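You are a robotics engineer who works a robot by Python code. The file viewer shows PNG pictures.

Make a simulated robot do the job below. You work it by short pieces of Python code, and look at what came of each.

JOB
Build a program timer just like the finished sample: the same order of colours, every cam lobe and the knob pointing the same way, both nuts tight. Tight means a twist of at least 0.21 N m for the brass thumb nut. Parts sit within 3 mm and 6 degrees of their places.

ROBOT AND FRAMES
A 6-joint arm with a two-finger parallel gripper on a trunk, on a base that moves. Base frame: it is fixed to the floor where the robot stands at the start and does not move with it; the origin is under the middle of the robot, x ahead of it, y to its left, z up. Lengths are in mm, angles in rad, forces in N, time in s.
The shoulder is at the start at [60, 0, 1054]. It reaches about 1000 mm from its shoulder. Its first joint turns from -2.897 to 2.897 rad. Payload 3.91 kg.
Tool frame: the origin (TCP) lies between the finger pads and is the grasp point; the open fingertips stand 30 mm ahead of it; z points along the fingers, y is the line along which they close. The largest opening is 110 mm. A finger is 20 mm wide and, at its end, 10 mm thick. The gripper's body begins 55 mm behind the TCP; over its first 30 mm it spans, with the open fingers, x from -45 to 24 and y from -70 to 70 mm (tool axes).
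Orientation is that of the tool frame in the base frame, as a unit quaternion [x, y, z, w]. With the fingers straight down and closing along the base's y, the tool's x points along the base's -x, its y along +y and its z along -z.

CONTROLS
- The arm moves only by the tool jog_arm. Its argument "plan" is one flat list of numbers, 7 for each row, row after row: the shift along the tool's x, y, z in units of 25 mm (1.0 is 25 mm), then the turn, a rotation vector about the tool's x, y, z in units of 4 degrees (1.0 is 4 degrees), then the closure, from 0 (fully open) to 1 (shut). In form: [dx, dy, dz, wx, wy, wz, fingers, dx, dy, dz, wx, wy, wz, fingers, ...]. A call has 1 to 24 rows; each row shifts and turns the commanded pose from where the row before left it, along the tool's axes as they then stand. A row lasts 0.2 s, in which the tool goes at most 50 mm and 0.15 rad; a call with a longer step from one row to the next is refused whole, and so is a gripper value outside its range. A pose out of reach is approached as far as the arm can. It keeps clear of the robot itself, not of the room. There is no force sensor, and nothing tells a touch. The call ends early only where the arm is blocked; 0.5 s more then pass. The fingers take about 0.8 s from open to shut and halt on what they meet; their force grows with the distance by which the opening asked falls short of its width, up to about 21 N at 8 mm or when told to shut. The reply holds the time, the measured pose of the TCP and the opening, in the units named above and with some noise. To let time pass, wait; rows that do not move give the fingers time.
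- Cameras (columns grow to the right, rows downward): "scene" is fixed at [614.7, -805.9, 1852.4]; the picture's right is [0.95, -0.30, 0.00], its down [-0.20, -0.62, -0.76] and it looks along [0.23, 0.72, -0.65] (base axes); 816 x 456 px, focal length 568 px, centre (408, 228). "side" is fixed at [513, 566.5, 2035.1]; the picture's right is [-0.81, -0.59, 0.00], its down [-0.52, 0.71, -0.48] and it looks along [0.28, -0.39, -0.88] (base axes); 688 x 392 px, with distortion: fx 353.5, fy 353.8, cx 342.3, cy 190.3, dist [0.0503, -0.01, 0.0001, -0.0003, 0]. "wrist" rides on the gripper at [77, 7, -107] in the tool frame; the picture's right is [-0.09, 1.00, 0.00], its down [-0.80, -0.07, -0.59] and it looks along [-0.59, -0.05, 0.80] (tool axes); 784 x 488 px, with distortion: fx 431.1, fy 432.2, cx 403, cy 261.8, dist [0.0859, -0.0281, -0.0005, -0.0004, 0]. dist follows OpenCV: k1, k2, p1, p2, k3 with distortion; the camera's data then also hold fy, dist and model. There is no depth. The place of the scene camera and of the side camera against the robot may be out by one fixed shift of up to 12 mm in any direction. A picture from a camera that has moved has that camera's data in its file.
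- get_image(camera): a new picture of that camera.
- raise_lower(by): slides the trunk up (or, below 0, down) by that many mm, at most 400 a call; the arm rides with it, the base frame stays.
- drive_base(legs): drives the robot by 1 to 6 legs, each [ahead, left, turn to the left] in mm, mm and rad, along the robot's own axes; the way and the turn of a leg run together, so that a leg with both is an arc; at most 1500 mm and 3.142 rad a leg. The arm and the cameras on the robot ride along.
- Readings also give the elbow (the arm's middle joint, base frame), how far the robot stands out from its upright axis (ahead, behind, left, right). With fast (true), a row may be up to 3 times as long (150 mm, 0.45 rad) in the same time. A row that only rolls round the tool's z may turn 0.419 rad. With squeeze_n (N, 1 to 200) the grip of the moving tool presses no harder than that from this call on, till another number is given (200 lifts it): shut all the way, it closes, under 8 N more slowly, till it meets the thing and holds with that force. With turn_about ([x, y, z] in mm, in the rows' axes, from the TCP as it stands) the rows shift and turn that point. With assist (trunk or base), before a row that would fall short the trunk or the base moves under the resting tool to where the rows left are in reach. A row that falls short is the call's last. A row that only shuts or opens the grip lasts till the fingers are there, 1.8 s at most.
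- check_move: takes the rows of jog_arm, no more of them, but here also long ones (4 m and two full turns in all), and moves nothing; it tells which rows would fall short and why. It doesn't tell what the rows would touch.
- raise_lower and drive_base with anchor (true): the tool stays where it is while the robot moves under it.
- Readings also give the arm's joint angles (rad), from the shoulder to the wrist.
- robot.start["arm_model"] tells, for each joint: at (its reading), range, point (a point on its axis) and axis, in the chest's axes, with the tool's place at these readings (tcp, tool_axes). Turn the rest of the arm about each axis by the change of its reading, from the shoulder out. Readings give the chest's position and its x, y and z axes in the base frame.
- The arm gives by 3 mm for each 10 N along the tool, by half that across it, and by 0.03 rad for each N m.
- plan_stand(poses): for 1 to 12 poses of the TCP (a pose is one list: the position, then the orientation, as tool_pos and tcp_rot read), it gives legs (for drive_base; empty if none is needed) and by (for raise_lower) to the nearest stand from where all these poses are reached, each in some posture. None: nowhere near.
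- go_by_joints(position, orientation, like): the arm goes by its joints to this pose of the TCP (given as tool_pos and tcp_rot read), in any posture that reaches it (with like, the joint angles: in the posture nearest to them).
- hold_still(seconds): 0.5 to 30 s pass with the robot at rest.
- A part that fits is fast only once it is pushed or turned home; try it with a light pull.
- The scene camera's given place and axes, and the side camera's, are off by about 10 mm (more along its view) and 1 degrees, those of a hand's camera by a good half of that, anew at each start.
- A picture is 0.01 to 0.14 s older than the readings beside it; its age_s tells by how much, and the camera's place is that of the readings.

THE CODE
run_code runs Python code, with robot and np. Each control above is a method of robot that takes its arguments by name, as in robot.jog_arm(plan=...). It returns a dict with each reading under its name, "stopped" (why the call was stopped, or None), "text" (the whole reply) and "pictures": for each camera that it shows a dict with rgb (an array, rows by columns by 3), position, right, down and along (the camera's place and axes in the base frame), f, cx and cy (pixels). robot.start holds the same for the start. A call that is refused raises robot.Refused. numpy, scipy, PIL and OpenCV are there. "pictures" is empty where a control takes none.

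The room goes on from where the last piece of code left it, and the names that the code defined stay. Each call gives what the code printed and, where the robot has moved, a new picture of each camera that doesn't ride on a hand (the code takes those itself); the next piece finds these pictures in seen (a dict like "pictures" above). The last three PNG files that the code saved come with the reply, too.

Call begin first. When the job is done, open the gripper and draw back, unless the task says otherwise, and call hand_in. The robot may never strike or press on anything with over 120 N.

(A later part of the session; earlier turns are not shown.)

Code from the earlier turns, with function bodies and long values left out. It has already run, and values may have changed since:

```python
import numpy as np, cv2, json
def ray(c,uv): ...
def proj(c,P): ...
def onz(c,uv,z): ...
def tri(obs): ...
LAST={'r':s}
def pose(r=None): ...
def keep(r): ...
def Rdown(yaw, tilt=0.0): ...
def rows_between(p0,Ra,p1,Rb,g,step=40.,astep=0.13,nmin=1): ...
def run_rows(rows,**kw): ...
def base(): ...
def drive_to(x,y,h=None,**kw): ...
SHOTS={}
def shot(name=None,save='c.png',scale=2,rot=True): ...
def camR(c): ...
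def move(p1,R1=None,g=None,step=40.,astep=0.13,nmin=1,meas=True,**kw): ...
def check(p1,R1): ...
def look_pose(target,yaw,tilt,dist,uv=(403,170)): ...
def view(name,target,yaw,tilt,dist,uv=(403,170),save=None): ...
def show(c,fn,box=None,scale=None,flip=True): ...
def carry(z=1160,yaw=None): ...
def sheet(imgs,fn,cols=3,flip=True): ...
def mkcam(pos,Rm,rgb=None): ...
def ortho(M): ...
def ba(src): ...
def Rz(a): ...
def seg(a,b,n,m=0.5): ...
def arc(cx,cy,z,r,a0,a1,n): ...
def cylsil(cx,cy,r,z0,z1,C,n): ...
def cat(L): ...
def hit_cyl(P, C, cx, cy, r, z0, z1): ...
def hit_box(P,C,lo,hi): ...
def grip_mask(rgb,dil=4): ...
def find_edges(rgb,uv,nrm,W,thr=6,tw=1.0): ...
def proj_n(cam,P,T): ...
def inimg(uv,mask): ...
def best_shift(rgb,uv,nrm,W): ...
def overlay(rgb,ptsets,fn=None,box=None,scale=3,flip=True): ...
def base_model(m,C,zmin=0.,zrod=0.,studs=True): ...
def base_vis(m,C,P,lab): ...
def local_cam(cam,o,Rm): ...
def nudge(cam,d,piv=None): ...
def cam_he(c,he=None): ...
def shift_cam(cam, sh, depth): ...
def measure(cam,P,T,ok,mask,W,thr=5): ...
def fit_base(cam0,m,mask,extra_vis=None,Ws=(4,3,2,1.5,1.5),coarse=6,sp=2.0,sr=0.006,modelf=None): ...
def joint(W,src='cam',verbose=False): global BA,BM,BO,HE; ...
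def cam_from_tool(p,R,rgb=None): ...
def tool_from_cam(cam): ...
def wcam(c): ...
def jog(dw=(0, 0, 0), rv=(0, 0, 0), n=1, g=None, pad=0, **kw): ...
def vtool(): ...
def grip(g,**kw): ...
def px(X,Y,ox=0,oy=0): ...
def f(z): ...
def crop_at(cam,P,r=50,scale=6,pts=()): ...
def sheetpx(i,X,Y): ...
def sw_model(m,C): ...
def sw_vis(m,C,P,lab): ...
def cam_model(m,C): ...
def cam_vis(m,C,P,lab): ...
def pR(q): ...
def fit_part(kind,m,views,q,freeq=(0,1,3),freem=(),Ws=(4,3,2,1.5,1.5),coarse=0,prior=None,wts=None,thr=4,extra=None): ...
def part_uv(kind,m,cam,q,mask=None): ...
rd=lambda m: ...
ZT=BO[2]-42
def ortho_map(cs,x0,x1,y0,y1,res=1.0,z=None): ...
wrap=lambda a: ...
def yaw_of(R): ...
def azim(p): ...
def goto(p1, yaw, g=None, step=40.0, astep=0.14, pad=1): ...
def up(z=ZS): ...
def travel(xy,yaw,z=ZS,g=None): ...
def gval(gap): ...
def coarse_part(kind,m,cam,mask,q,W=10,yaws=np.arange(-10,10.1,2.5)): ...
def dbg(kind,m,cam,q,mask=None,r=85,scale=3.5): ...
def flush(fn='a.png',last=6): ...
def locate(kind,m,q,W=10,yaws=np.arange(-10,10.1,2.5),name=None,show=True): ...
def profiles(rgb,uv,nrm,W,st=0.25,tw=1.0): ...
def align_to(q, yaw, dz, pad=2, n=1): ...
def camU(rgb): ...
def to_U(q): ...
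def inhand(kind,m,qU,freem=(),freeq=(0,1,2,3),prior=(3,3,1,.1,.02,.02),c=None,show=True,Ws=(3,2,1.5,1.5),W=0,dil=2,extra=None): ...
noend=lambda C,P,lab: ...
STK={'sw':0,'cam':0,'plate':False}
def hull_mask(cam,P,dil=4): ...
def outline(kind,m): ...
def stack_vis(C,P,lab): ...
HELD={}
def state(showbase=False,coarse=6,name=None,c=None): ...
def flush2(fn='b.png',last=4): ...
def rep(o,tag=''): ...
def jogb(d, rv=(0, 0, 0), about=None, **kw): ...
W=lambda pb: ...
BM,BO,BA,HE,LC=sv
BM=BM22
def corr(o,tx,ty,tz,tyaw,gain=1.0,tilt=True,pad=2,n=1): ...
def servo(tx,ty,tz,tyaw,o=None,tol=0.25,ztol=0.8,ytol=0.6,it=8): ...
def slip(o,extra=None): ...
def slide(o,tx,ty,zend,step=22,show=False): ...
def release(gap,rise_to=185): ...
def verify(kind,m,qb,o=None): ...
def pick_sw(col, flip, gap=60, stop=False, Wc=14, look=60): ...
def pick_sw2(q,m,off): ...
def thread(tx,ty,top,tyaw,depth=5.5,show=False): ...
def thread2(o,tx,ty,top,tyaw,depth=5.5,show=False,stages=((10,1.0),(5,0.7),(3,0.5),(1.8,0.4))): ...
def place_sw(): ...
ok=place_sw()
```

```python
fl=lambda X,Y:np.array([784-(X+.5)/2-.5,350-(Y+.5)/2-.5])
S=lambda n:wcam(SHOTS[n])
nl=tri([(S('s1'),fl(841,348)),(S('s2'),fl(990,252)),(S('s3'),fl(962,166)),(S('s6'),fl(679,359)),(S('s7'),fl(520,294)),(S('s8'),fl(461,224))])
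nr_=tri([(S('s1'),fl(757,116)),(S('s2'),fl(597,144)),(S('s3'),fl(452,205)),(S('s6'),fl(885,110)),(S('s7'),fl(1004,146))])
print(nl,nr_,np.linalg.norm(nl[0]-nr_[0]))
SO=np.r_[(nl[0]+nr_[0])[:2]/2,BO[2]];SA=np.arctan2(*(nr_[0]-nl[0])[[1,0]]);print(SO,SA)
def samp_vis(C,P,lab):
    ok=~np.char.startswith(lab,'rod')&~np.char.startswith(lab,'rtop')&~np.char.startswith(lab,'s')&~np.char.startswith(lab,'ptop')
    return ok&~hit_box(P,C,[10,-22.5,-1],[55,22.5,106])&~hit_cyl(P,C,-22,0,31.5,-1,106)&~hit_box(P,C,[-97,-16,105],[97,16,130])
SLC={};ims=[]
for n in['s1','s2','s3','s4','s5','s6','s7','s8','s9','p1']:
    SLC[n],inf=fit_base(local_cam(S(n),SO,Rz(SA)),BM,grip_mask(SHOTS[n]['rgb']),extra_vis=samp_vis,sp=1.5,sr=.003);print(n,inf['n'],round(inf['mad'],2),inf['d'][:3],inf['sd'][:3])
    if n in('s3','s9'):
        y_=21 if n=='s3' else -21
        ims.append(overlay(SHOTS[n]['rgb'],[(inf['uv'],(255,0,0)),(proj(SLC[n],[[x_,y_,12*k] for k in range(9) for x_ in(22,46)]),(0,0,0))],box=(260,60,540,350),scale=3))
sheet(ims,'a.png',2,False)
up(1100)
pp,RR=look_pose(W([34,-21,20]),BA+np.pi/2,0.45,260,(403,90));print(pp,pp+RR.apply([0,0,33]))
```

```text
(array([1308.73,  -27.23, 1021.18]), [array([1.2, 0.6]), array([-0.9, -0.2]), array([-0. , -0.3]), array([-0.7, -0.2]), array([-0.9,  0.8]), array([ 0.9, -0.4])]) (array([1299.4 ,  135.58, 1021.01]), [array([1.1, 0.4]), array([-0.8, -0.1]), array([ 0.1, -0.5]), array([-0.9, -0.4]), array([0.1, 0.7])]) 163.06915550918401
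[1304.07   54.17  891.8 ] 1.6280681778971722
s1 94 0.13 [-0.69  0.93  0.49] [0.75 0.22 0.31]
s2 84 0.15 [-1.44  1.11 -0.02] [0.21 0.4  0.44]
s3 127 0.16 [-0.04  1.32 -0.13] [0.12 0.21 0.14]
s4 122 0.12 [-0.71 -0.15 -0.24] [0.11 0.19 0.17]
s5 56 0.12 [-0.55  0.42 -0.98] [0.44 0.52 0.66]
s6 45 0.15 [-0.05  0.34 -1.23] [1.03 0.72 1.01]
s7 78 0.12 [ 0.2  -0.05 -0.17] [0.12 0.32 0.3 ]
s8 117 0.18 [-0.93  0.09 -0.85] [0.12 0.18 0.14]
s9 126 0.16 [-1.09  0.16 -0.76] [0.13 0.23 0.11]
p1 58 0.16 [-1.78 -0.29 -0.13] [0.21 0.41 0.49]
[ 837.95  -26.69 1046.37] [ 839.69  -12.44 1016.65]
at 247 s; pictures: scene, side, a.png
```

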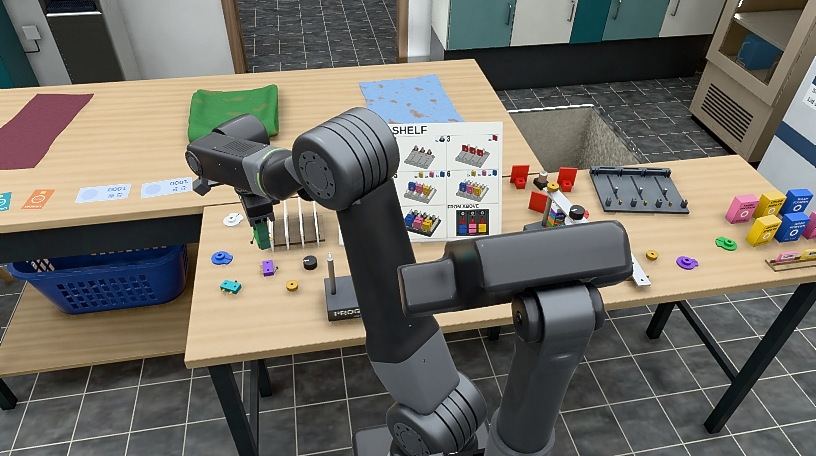

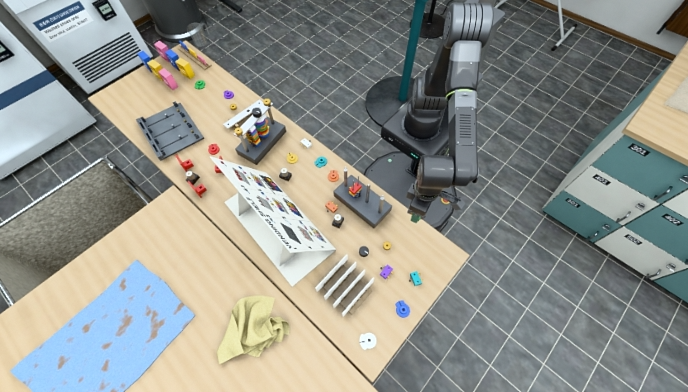

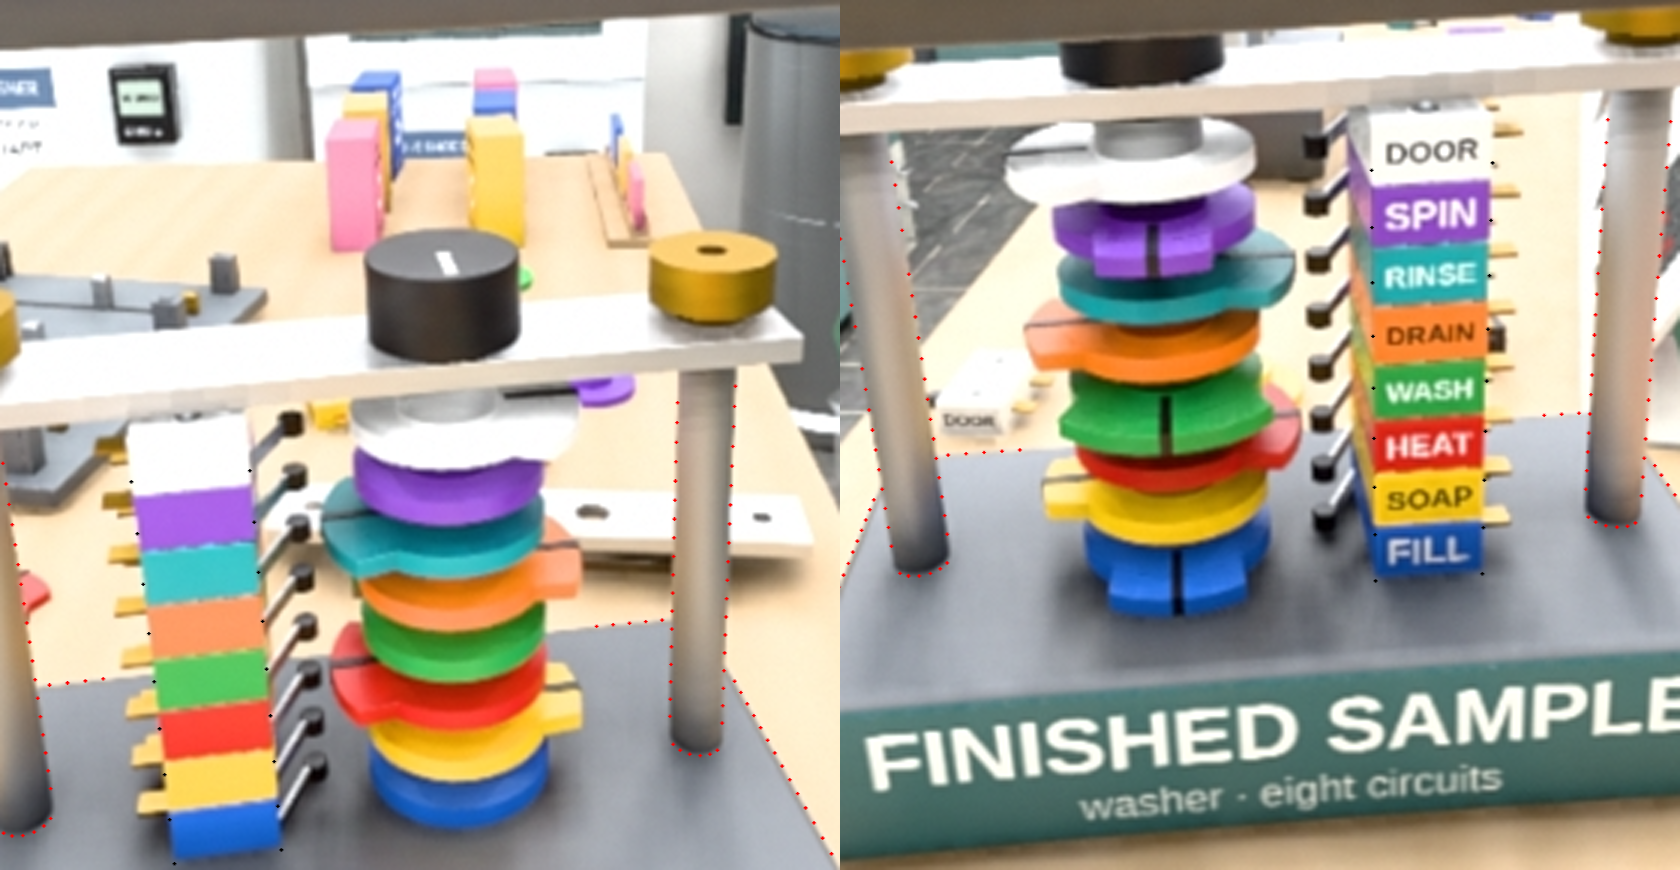

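```python
src9=r'''
LEV=lambda n:13.*n+1.8
def stack_vis(C,P,lab):
    ok=np.ones(len(P),bool)
    if STK['sw']: ok&=~hit_box(P,C,[10,-22.5,-1],[55,22.5,13*STK['sw']+2.5])
    if STK['cam']: ok&=~hit_cyl(P,C,-22,0,31.5,-1,13*STK['cam']+2.5)
    return ok
def slide(o,tx,ty,zend,step=22,show=False):
    z=o['pp'][2]
    while z>zend+0.8:
        dz=-min(step,z-zend);last=z+dz<zend+0.01;good=o['inf']['mad']<0.35 and o['inf']['sd'][:2].max()<0.3
        e=np.clip((np.array([tx,ty])-o['pp'][:2])*0.4,-.4,.4) if good else np.zeros(2)
        jogb([e[0],e[1],dz],n=max(2,int(-dz/6)+1),pad=1);o=state(show);rep(o,'  slide');sl=slip(o);z+=dz
        if (abs(sl[0])>0.6 or abs(sl[1])>0.8) and sl[3]<0.4: print('SLIP',sl);return o,False
        if good and o['inf']['mad']<0.35 and o['inf']['sd'][2]<0.5:
            if o['pp'][2]-z>2.5: print('NOT FOLLOWING');return o,False
            z=o['pp'][2]
        if last: break
    return o,True
def place_sw():
    n=STK['sw'];m=HELD['m']
    o,ok=thread(34,0,107.3,0.,depth=4.5)
    if not ok: return False
    zmin=27 if HELD['off'] else 43
    o,ok=slide(o,34,0,max(zmin,LEV(n)+0.8))
    if not ok: return False
    release(54);STK['sw']=n+1
    o=state(True);verify('sw',m,np.array([34,0,LEV(n),0,0,0.]),o);return True
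'''
open('vis9.py','w').write(src9);exec(src9)
ok=place_sw();print(ok)
flush();flush2()
```

```text
hover part [ 34.04  -1.66 128.49] yaw 0.11 tilt [ 0.42 -0.47] n 90 mad 0.18 sd [0.15 0.06 0.31] d [-0.5  -0.77 -0.24]
  near part [ 33.65   1.02 117.9 ] yaw 0.03 tilt [-0.3   0.28] n 106 mad 0.14 sd [0.12 0.05 0.26] d [-1.69 -0.87 -1.05]
  near part [ 33.48   0.38 111.57] yaw 0.08 tilt [-0.1  -0.22] n 106 mad 0.15 sd [0.14 0.06 0.3 ] d [-0.5   0.55 -0.69]
  near part [ 34.58  -0.07 110.08] yaw 0.15 tilt [ 0.57 -0.44] n 93 mad 0.20 sd [0.14 0.05 0.31] d [-0.66 -0.53  0.02]
  near part [ 34.59   0.89 109.25] yaw -0.02 tilt [ 0.54 -0.34] n 100 mad 0.23 sd [0.13 0.05 0.29] d [-0.26 -0.14 -0.13]
  trim part [ 33.24  -0.22 109.12] yaw 0.09 tilt [ 0.15 -0.37] n 95 mad 0.21 sd [0.12 0.08 0.26] d [0.48 0.25 0.31]
  trim part [ 33.33  -0.35 109.03] yaw 0.15 tilt [ 0.09 -0.41] n 95 mad 0.24 sd [0.13 0.06 0.27] d [0.58 0.08 0.18]
  trim part [ 34.7    0.33 109.35] yaw 0.19 tilt [ 0.67 -0.4 ] n 91 mad 0.21 sd [0.14 0.05 0.31] d [-0.41 -0.45  0.15]
  trim part [ 34.73   0.25 109.32] yaw 0.11 tilt [ 0.57 -0.44] n 91 mad 0.19 sd [0.14 0.04 0.3 ] d [-0.37 -0.48  0.06]
  in lag 0.6 slip -0.06 part [ 33.75   0.28 108.08] yaw 0.15 tilt [ 0.15 -0.39] n 93 mad 0.19 sd [0.12 0.06 0.27] d [-0.49 -0.38 -0.94]
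  in lag 0.1 slip -0.00 part [ 34.8    0.1  105.83] yaw 0.05 tilt [ 0.69 -0.28] n 87 mad 0.18 sd [0.12 0.05 0.27] d [ 0.09 -0.37  0.74]
  in lag 0.1 slip 0.01 part [ 34.63  -0.04 104.02] yaw -0.01 tilt [ 0.61 -0.28] n 83 mad 0.18 sd [0.12 0.06 0.27] d [ 1.19 -0.29  0.51]
  in lag -0.6 slip -0.01 part [ 34.47   0.65 101.51] yaw -0.01 tilt [ 0.53 -0.3 ] n 96 mad 0.20 sd [0.12 0.04 0.26] d [-0.74 -0.62 -0.05]
  slide part [33.93  0.07 80.51] yaw 0.05 tilt [-0.53 -0.25] n 71 mad 0.21 sd [0.14 0.05 0.22] d [ 0.75 -0.12 -0.27]
  slide part [34.19 -0.21 58.22] yaw 0.07 tilt [ 0.25 -0.24] n 89 mad 0.10 sd [0.07 0.03 0.14] d [ 0.36 -0.86  0.77]
SLIP [-0.07 -1.96 -0.17  0.12]
False
at 261 s; pictures: scene, side
```

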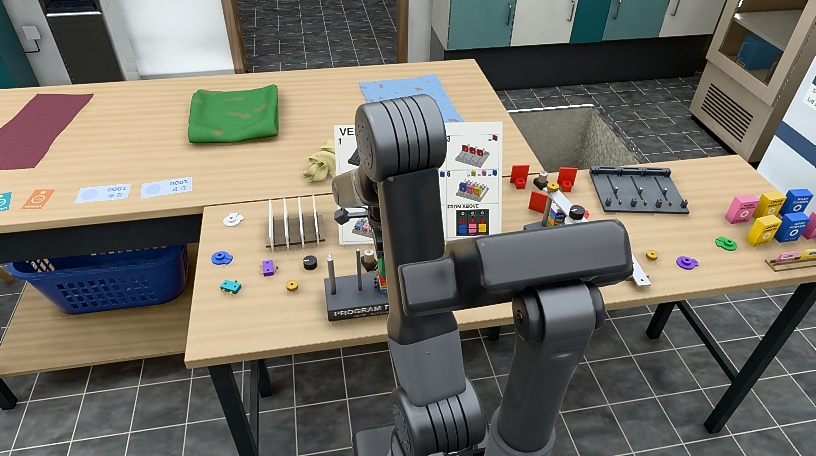

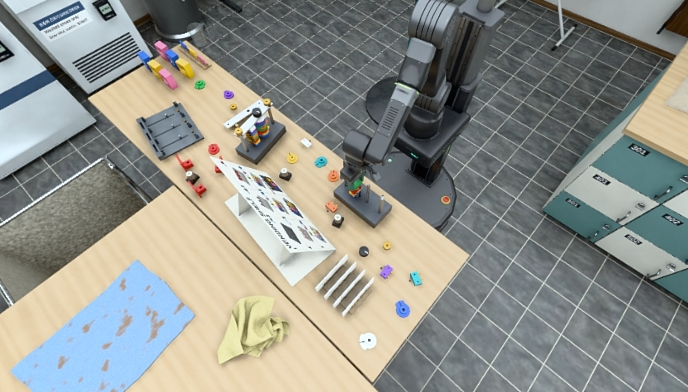

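```python
o=state(True);rep(o);print(slip(o),LAST['r']['finger_gap']);dbg('sw',HELD['m'],camU(o['c']['rgb']),HELD['q']);flush();flush2()
```

```text
part [34.19 -0.22 58.2 ] yaw 0.06 tilt [ 0.3  -0.24] n 88 mad 0.12 sd [0.07 0.03 0.15] d [ 0.38 -0.87  0.78]
[-0.07  0.36 -0.32  0.22] 41.6
at 261 s; pictures: a.png, b.png
```

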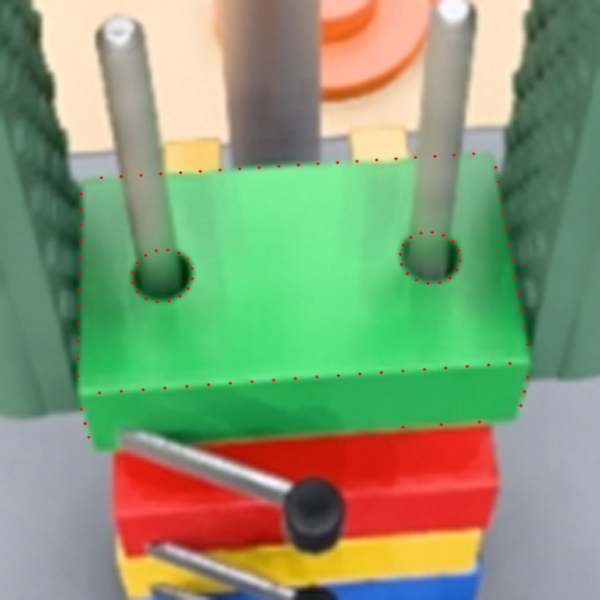

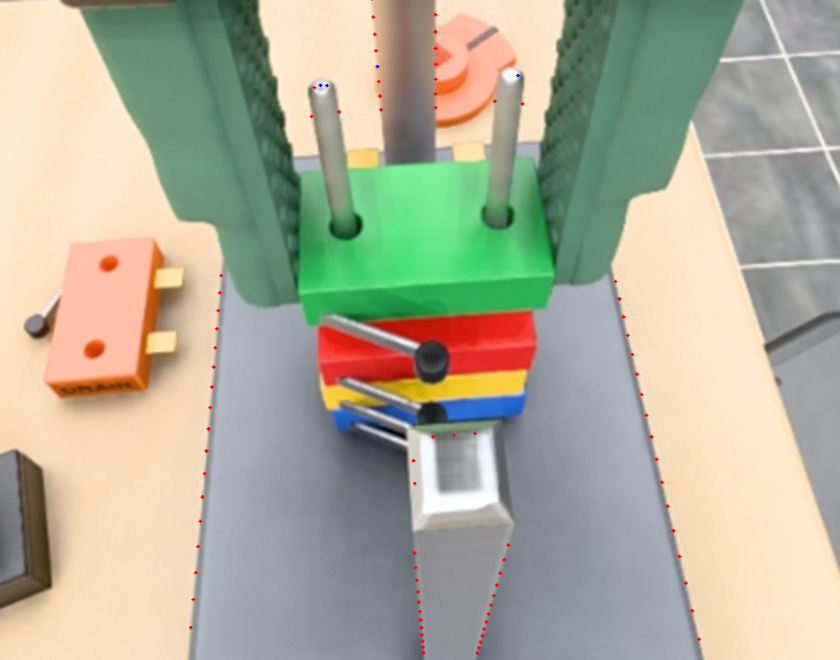

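```python
src9=src9.replace("(abs(sl[0])>0.6 or abs(sl[1])>0.8)","abs(sl[0])>0.6");open('vis9.py','w').write(src9);exec(src9)
m=HELD['m'];o,ok=slide(o,34,0,43)
if ok:
    release(54);STK['sw']=4
    o=state(True);verify('sw',m,np.array([34,0,LEV(3),0,0,0.]),o)
flush();flush2()
```

```text
slide part [34.1   0.17 43.55] yaw 0.07 tilt [ 0.37 -0.28] n 109 mad 0.14 sd [0.08 0.03 0.11] d [-0.19  0.64  1.  ]
SLIP [ -1.41 293.32   3.1    0.15]
at 262 s; pictures: scene, side
```

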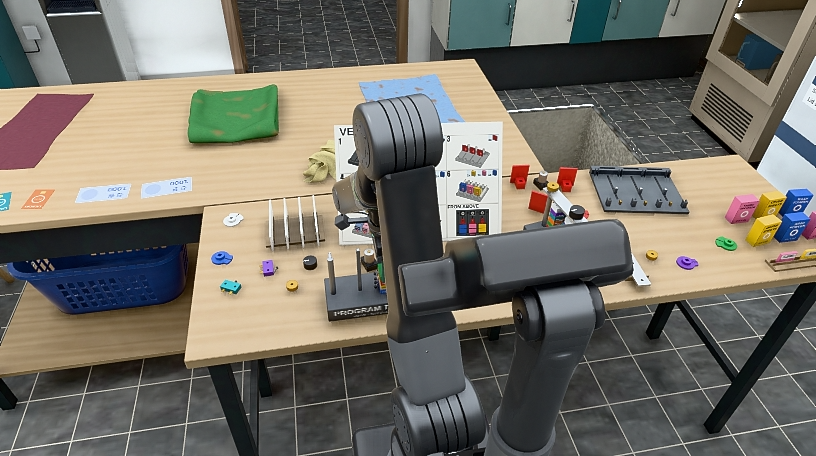

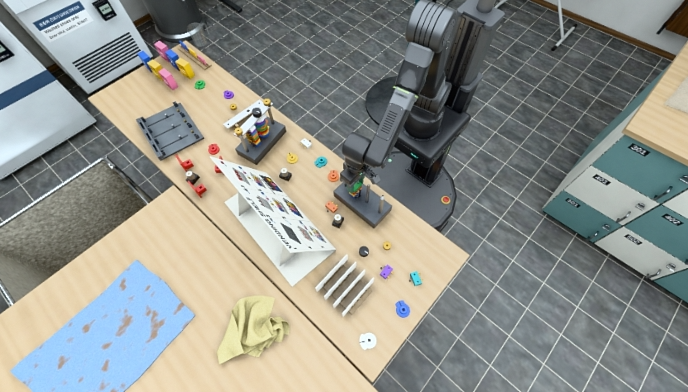

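```python
def slip(o,extra=None):
    cam=camU(o['c']['rgb']);mask=grip_mask(o['c']['rgb'],2)
    q,_,inf=fit_part(HELD['kind'],HELD['m'],[(cam,mask)],HELD['q'],freeq=(0,1,3),Ws=(3,2,1.5),extra=extra or HELD.get('extra'),prior=[2,.15,1,.03,1,1])
    d=q-HELD['q'];return np.array([d[0],d[1],np.degrees(d[3]),inf['mad']])
o=state(True);sl=slip(o);print(sl)
if abs(sl[0])<0.5:
    release(54);STK['sw']=4
    o=state(True);verify('sw',m,np.array([34,0,LEV(3),0,0,0.]),o)
flush();flush2()
```

```text
[-0.08  0.   -0.25  0.17]
  SEATED at [33.89 -0.02 38.92] yaw 0.1 expected z 40.8 n 63 mad 0.11
at 265 s; pictures: scene, side, a.png, b.png
```

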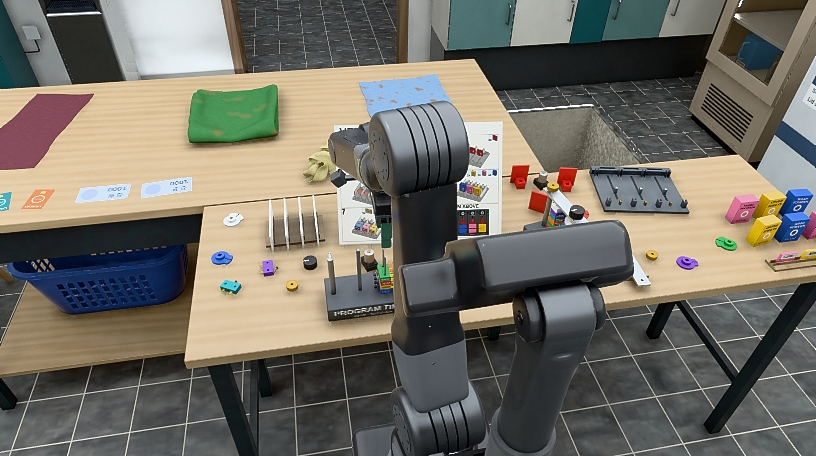

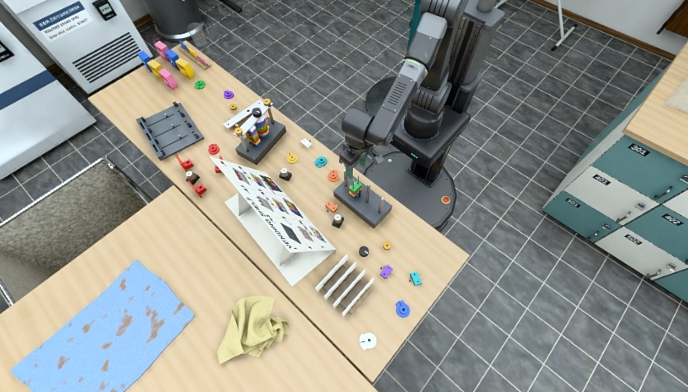

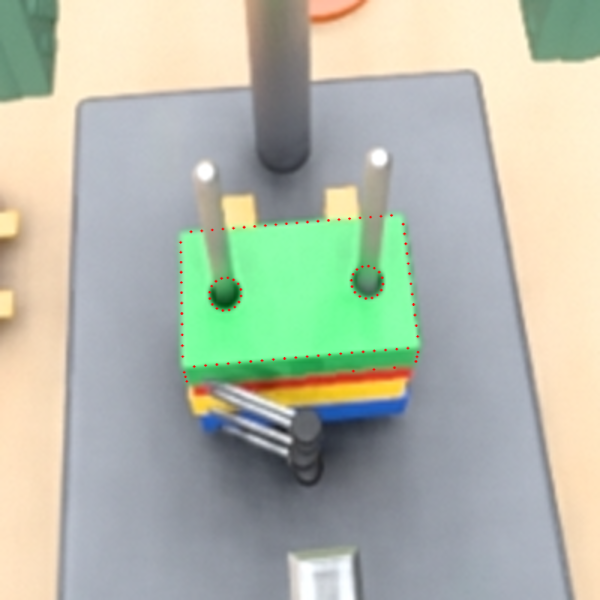

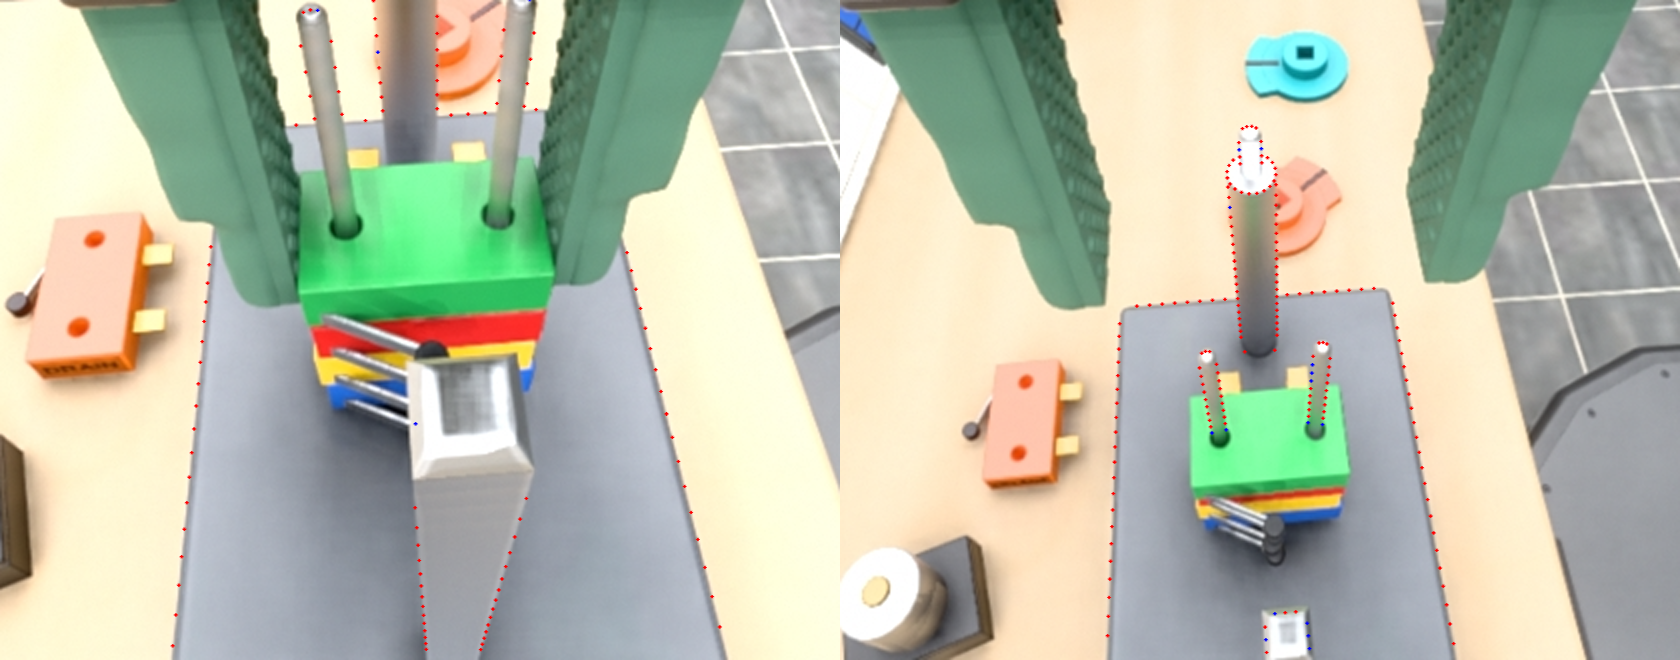

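```python
up(1100);drive_to(600,-410)
q,m,off,c=pick_sw('orange',False,gap=53,stop=True,look=70);flush();show(c,'b.png');print(LAST['r']['joint angles'])
```

```text
base [ 604.2  -408.2     1.45]
  part [895.8  130.59 849.87] -96.78 n 105 mad 0.12 sd [0.04 0.12 0.32] in tool [  0.46   0.68 100.33]
[0.302, 0.798, 0.0, 1.335, 0.002, 1.005, 2.845]
at 273 s; pictures: scene, side, a.png, b.png
```

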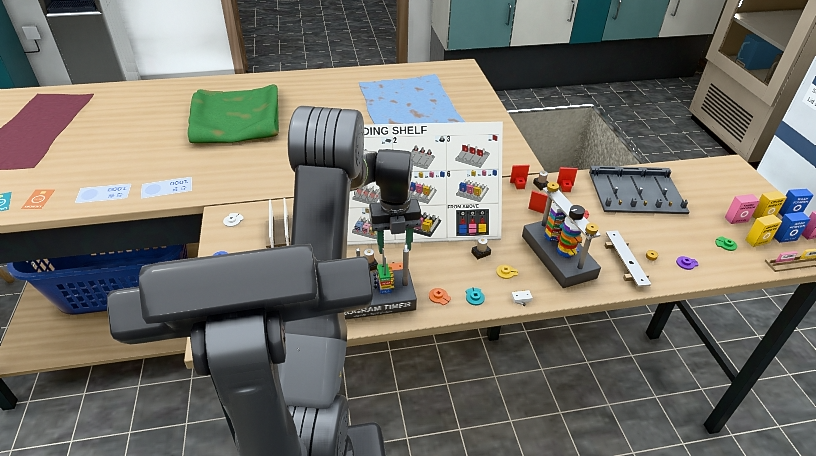

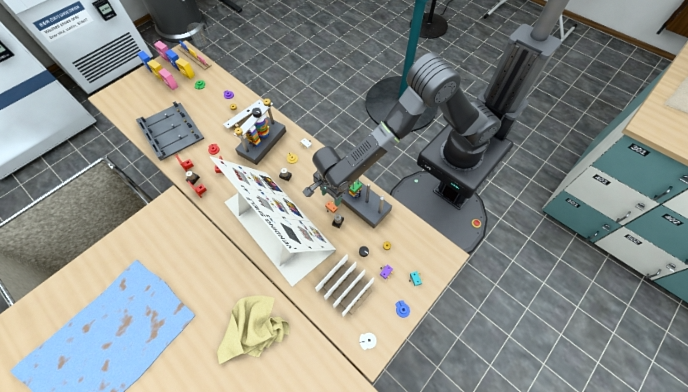

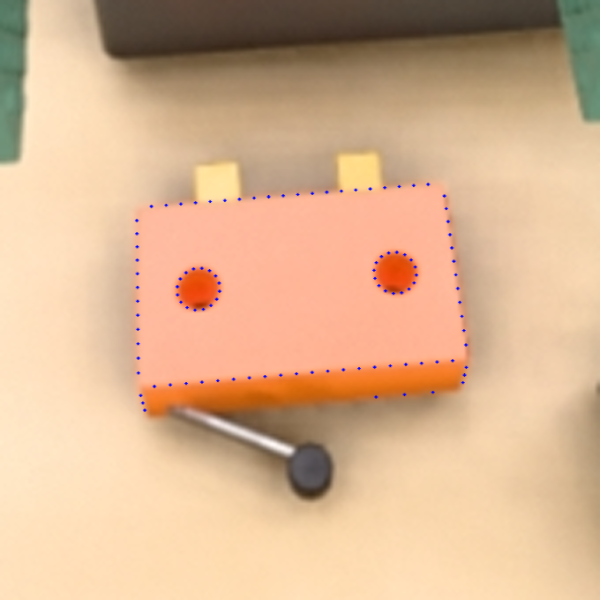

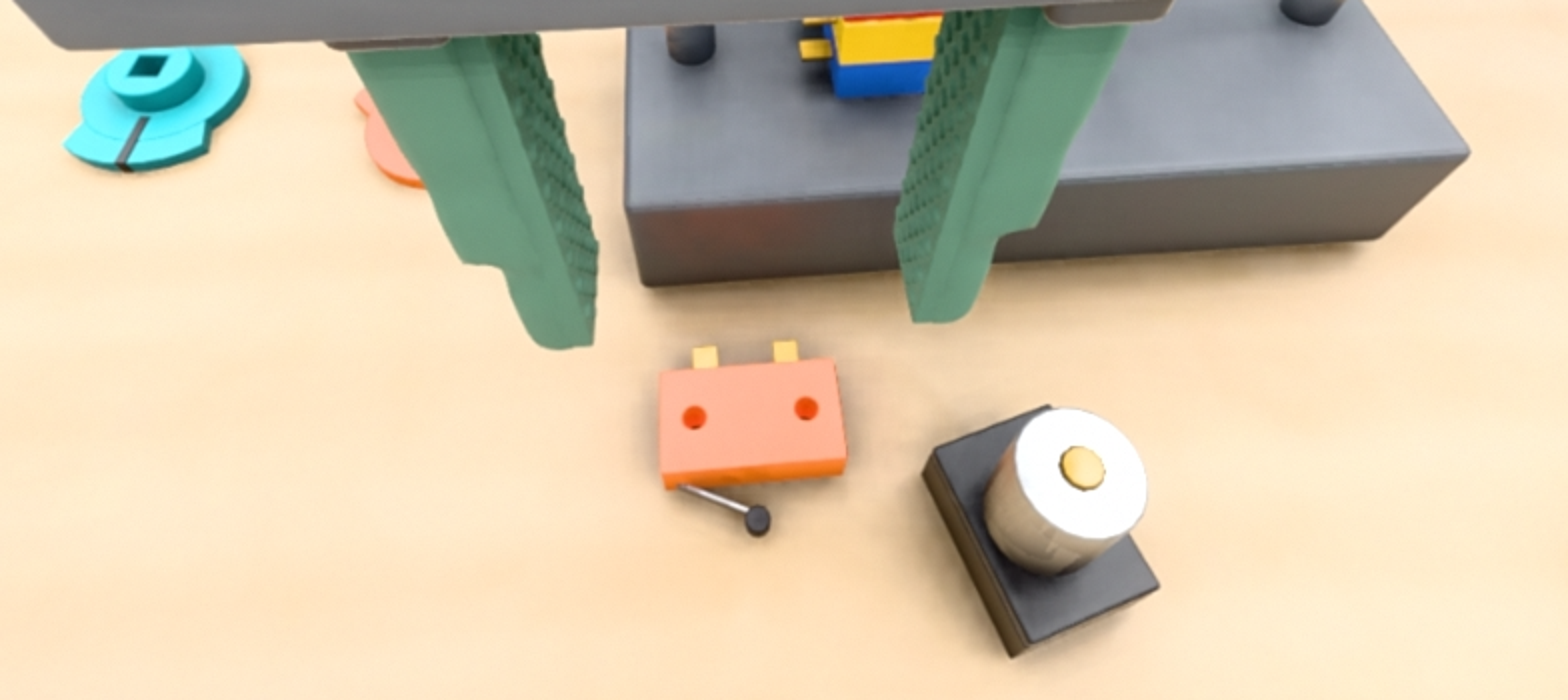

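```python
cam=wcam(c);P1=onz(cam,fl(935,450),ZT+14);P2=onz(cam,fl(1080,470),ZT+48);P3=onz(cam,fl(922,472),ZT-1)
for P in(P1,P2,P3): print(pR(q).T@(P-q[:3]))
if abs((pR(q).T@(P3-q[:3]))[1])>39.5:
    pick_sw2(q,m,off);flush()
```

```text
[-12.52 -40.56  13.93]
[-28.91 -57.94  47.93]
[-12.5  -39.84  -1.07]
  part [895.46 130.51 849.81] -96.89 n 105 mad 0.16 sd [0.04 0.11 0.21] in tool [-0.75 -0.29 50.39]
  part [895.6  128.82 849.68] -96.85 n 105 mad 0.17 sd [0.04 0.11 0.18] in tool [-0.01  0.14 32.32]
  in hand [ -0.31   0.15 -31.88] [-0.02  0.    0.  ] {'a': 11.97, 'b': 20.84, 'r': 2.84} n 105 mad 0.16 sd [0.27 0.03 0.45]
  in hand [  0.07   0.13 -32.5 ] [-0.02  0.    0.  ] {'r': 2.85} n 105 mad 0.19 sd [0.11 0.03 0.18]
  in hand [  0.83   0.01 -32.19] [-0.01  0.    0.  ] {'a': 12.02, 'r': 2.82} n 75 mad 0.15 sd [0.03 0.04 0.  ]
at 278 s; pictures: scene, side, a.png
```

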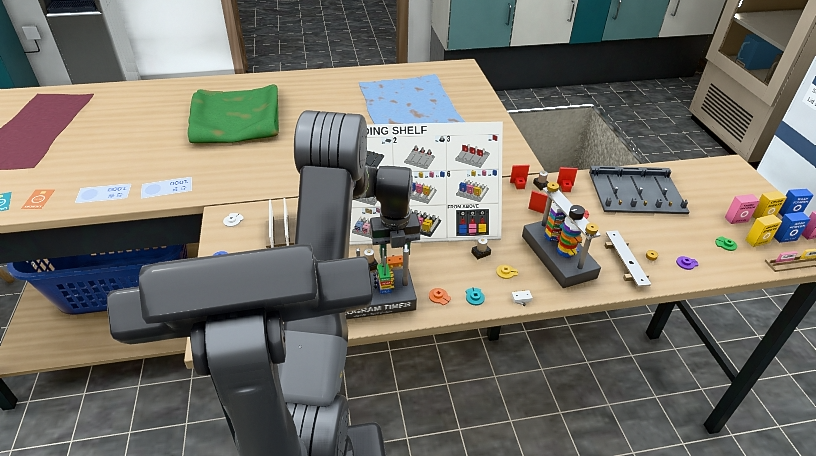

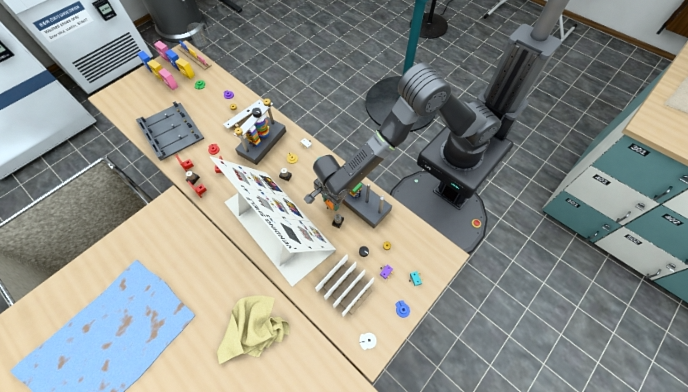

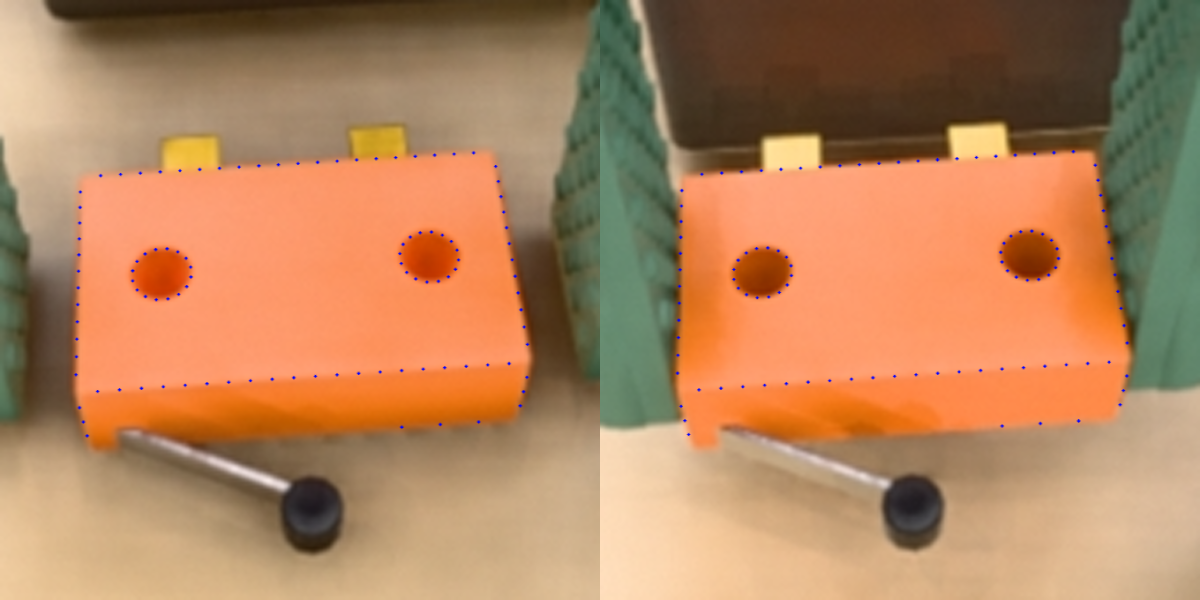

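```python
def refine_depth():
    m=HELD['m'];qU=HELD['q'];zs=[]
    for i in range(2):
        qf,_,inf,c=inhand('sw',m,qU,freem=['a','r'],prior=(3,3,3,.1,1,1),extra=noend,show=False);zs.append(qf[2])
    qU=qU.copy();qU[2]=(qU[2]+np.mean(zs)-0.4)/2
    qU,m2,inf,c=inhand('sw',m,qU,freem=['a','r'],freeq=(0,1,3),extra=noend,c=c,show=False);HELD.update(q=qU,m=m2)
refine_depth()
ok=place_sw();print(ok)
flush();flush2()
```

```text
in hand [  0.57   0.01 -31.75] [-0.  0.  0.] {'a': 12.0, 'r': 2.78} n 75 mad 0.11 sd [0.23 0.04 0.38]
  in hand [  0.59   0.01 -31.78] [-0.02  0.    0.  ] {'a': 12.01, 'r': 2.76} n 75 mad 0.12 sd [0.23 0.04 0.38]
  in hand [  0.83   0.   -32.18] [-0.02  0.    0.  ] {'a': 12.05, 'r': 2.77} n 75 mad 0.12 sd [0.03 0.04 0.  ]
  hover part [ 34.2    0.47 128.86] yaw -0.17 tilt [ 0.   -0.03] n 94 mad 0.15 sd [0.14 0.05 0.3 ] d [ 0.5  -0.03  0.57]
  near part [ 33.31   0.4  117.48] yaw -0.21 tilt [-0.27  0.04] n 102 mad 0.14 sd [0.13 0.06 0.29] d [ 0.03  0.74 -0.34]
  near part [ 34.32  -0.34 111.73] yaw -0.26 tilt [ 0.34 -0.03] n 91 mad 0.21 sd [0.14 0.06 0.3 ] d [-0.39 -0.92  0.28]
  near part [ 33.69  -0.2  110.75] yaw 0.21 tilt [0.37 0.03] n 94 mad 0.20 sd [0.13 0.05 0.28] d [ 1.09 -0.58  0.61]
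  near part [ 34.28   0.74 109.01] yaw 0.19 tilt [0.4  0.01] n 101 mad 0.17 sd [0.12 0.05 0.27] d [-0.17  0.66  0.3 ]
  trim part [ 33.31  -0.01 109.41] yaw 0.28 tilt [0.24 0.04] n 89 mad 0.16 sd [0.12 0.05 0.27] d [-0.09  0.48  0.9 ]
  trim part [ 33.04  -0.   108.8 ] yaw 0.23 tilt [-0.3   0.08] n 89 mad 0.17 sd [0.14 0.07 0.29] d [-1.97  0.49 -1.13]
  trim part [ 33.9   -0.04 109.08] yaw 0.29 tilt [0.29 0.06] n 91 mad 0.17 sd [0.13 0.04 0.27] d [-1.4   0.21 -0.79]
  in lag 0.3 slip -0.01 part [ 34.28  -0.03 107.61] yaw 0.26 tilt [0.29 0.04] n 85 mad 0.14 sd [0.12 0.05 0.26] d [-1.19  1.03  0.74]
  in lag 0.4 slip -0.01 part [ 34.6   -0.1  105.86] yaw 0.26 tilt [0.38 0.03] n 87 mad 0.20 sd [0.12 0.05 0.26] d [0.12 0.27 0.84]
  in lag -0.0 slip -0.02 part [ 34.54  -0.12 103.68] yaw 0.28 tilt [0.4  0.04] n 88 mad 0.20 sd [0.12 0.05 0.26] d [0.31 0.06 0.76]
  in lag 0.3 slip -0.01 part [ 34.41  -0.16 102.14] yaw 0.28 tilt [0.35 0.05] n 87 mad 0.22 sd [0.13 0.05 0.26] d [-0.19 -0.16  0.3 ]
  slide part [34.14 -0.37 80.27] yaw 0.24 tilt [0.04 0.02] n 77 mad 0.10 sd [0.1  0.04 0.19] d [-0.18  0.11  1.31]
  slide part [34.15 -0.57 58.55] yaw 0.30 tilt [0.01 0.06] n 91 mad 0.14 sd [0.07 0.03 0.16] d [ 0.23 -0.33  1.11]
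  slide part [34.17 -0.35 54.04] yaw 0.28 tilt [-0.22  0.12] n 97 mad 0.16 sd [0.07 0.03 0.13] d [ 0.05  0.13 -0.14]
  SEATED at [34.83 -0.26 51.9 ] yaw 0.4 expected z 53.8 n 63 mad 0.13
True
at 296 s; pictures: scene, side, a.png, b.png
```

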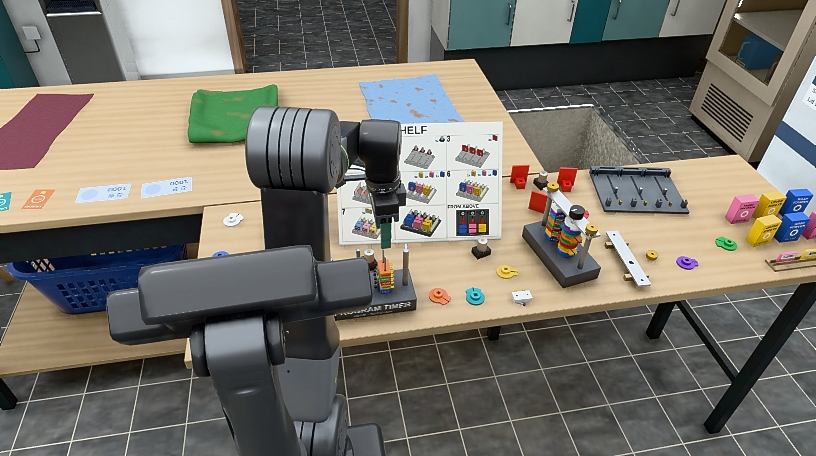

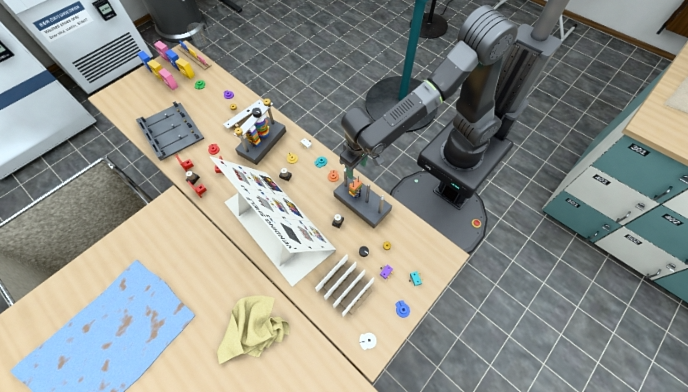

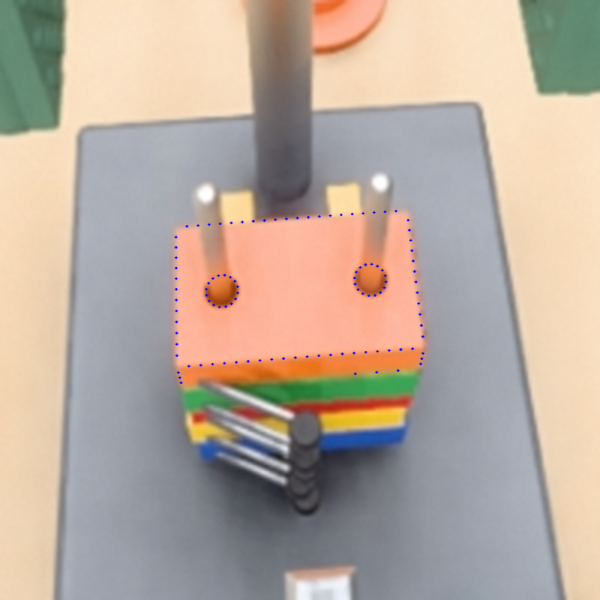

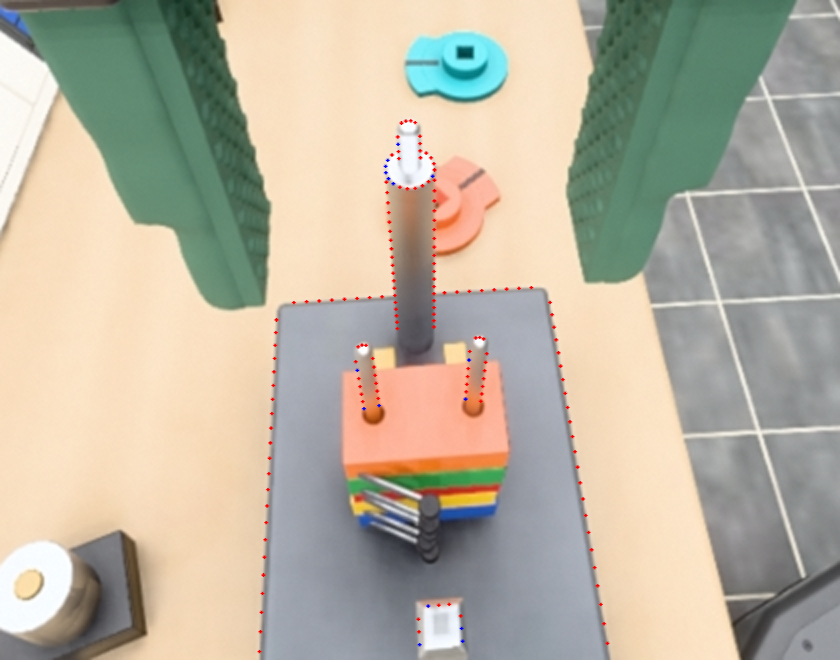

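```python
pick_sw('teal',True);refine_depth()
ok=place_sw();print(ok)
if ok:
    q,m,off,c=pick_sw('purple',True,gap=54,stop=True,look=90);show(c,'c.png');SHOTS['pu']=c
flush();flush2()
```

```text
part [510.05 183.18 849.27] -127.07 n 106 mad 0.17 sd [0.09 0.1  0.32] in tool [-0.39  0.51 89.73]
  part [508.77 182.01 850.22] -127.16 n 105 mad 0.21 sd [0.09 0.09 0.24] in tool [ 1.27  0.05 50.28]
  part [508.72 182.18 848.84] -127.11 n 106 mad 0.19 sd [0.09 0.09 0.2 ] in tool [ 0.14 -0.61 31.97]
  in hand [ -0.63  -0.59 -31.04] [179.78   0.     0.  ] {'a': 11.89, 'b': 20.73, 'r': 2.88} n 105 mad 0.15 sd [0.23 0.03 0.38]
  in hand [  0.01  -0.63 -32.12] [179.8   0.    0. ] {'r': 2.9} n 106 mad 0.19 sd [0.13 0.04 0.22]
  in hand [  0.18   0.06 -31.58] [179.91   0.     0.  ] {'a': 11.95, 'r': 2.88} n 76 mad 0.17 sd [0.03 0.05 0.  ]
  in hand [  0.5    0.04 -32.1 ] [179.92   0.     0.  ] {'a': 12.01, 'r': 2.9} n 76 mad 0.17 sd [0.26 0.05 0.42]
  in hand [  0.49   0.04 -32.09] [179.92   0.     0.  ] {'a': 12.01, 'r': 2.9} n 76 mad 0.16 sd [0.25 0.05 0.42]
  in hand [  0.46   0.04 -32.04] [179.91   0.     0.  ] {'a': 12.0, 'r': 2.9} n 76 mad 0.17 sd [0.03 0.04 0.  ]
  hover part [ 34.5   -0.1  128.73] yaw 0.19 tilt [ 0.36 -0.23] n 139 mad 0.26 sd [0.09 0.06 0.26] d [-0.46 -0.29 -0.26]
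  near part [ 34.08   0.12 118.68] yaw 0.16 tilt [-0.15  0.29] n 141 mad 0.19 sd [0.08 0.06 0.21] d [0.19 0.85 0.28]
  near part [ 34.08   0.36 111.86] yaw 0.18 tilt [-0.16 -0.04] n 143 mad 0.22 sd [0.08 0.06 0.22] d [-0.39  0.8   0.07]
  near part [ 34.3    0.16 110.9 ] yaw 0.13 tilt [-0.15 -0.11] n 146 mad 0.25 sd [0.08 0.06 0.21] d [ 0.35 -1.11  0.12]
  near part [ 34.35   0.24 108.04] yaw 0.13 tilt [-0.18 -0.13] n 144 mad 0.25 sd [0.08 0.05 0.21] d [ 0.11  0.54 -0.06]
  in lag 0.9 slip 0.09 part [ 33.82  -0.5  107.18] yaw 0.16 tilt [-0.2  -0.13] n 146 mad 0.23 sd [0.08 0.05 0.21] d [-1.1   0.41 -0.33]
  in lag 1.1 slip 0.07 part [ 33.58  -0.03 105.56] yaw 0.20 tilt [-0.18 -0.03] n 144 mad 0.19 sd [0.07 0.05 0.2 ] d [0.81 0.5  0.26]
  in lag 1.3 slip 0.09 part [ 33.77  -0.13 103.96] yaw 0.21 tilt [-0.18 -0.02] n 144 mad 0.21 sd [0.08 0.06 0.2 ] d [ 0.4  -0.39  1.17]
  slide part [34.04 -0.45 82.02] yaw 0.14 tilt [-0.21 -0.15] n 137 mad 0.24 sd [0.08 0.05 0.17] d [-0.96 -0.11  0.4 ]
  slide part [33.69 -0.54 67.24] yaw 0.11 tilt [-0.3  -0.15] n 140 mad 0.18 sd [0.06 0.05 0.13] d [-0.12  0.15  0.47]
  SEATED at [33.   -0.2  64.96] yaw -0.0 expected z 66.8 n 62 mad 0.10
True
  part [601.22 219.53 849.84] 175.97 n 106 mad 0.15 sd [0.15 0.05 0.42] in tool [ -2.09  -0.7  119.85]
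at 332 s; pictures: scene, side, c.png, a.png, b.png
```

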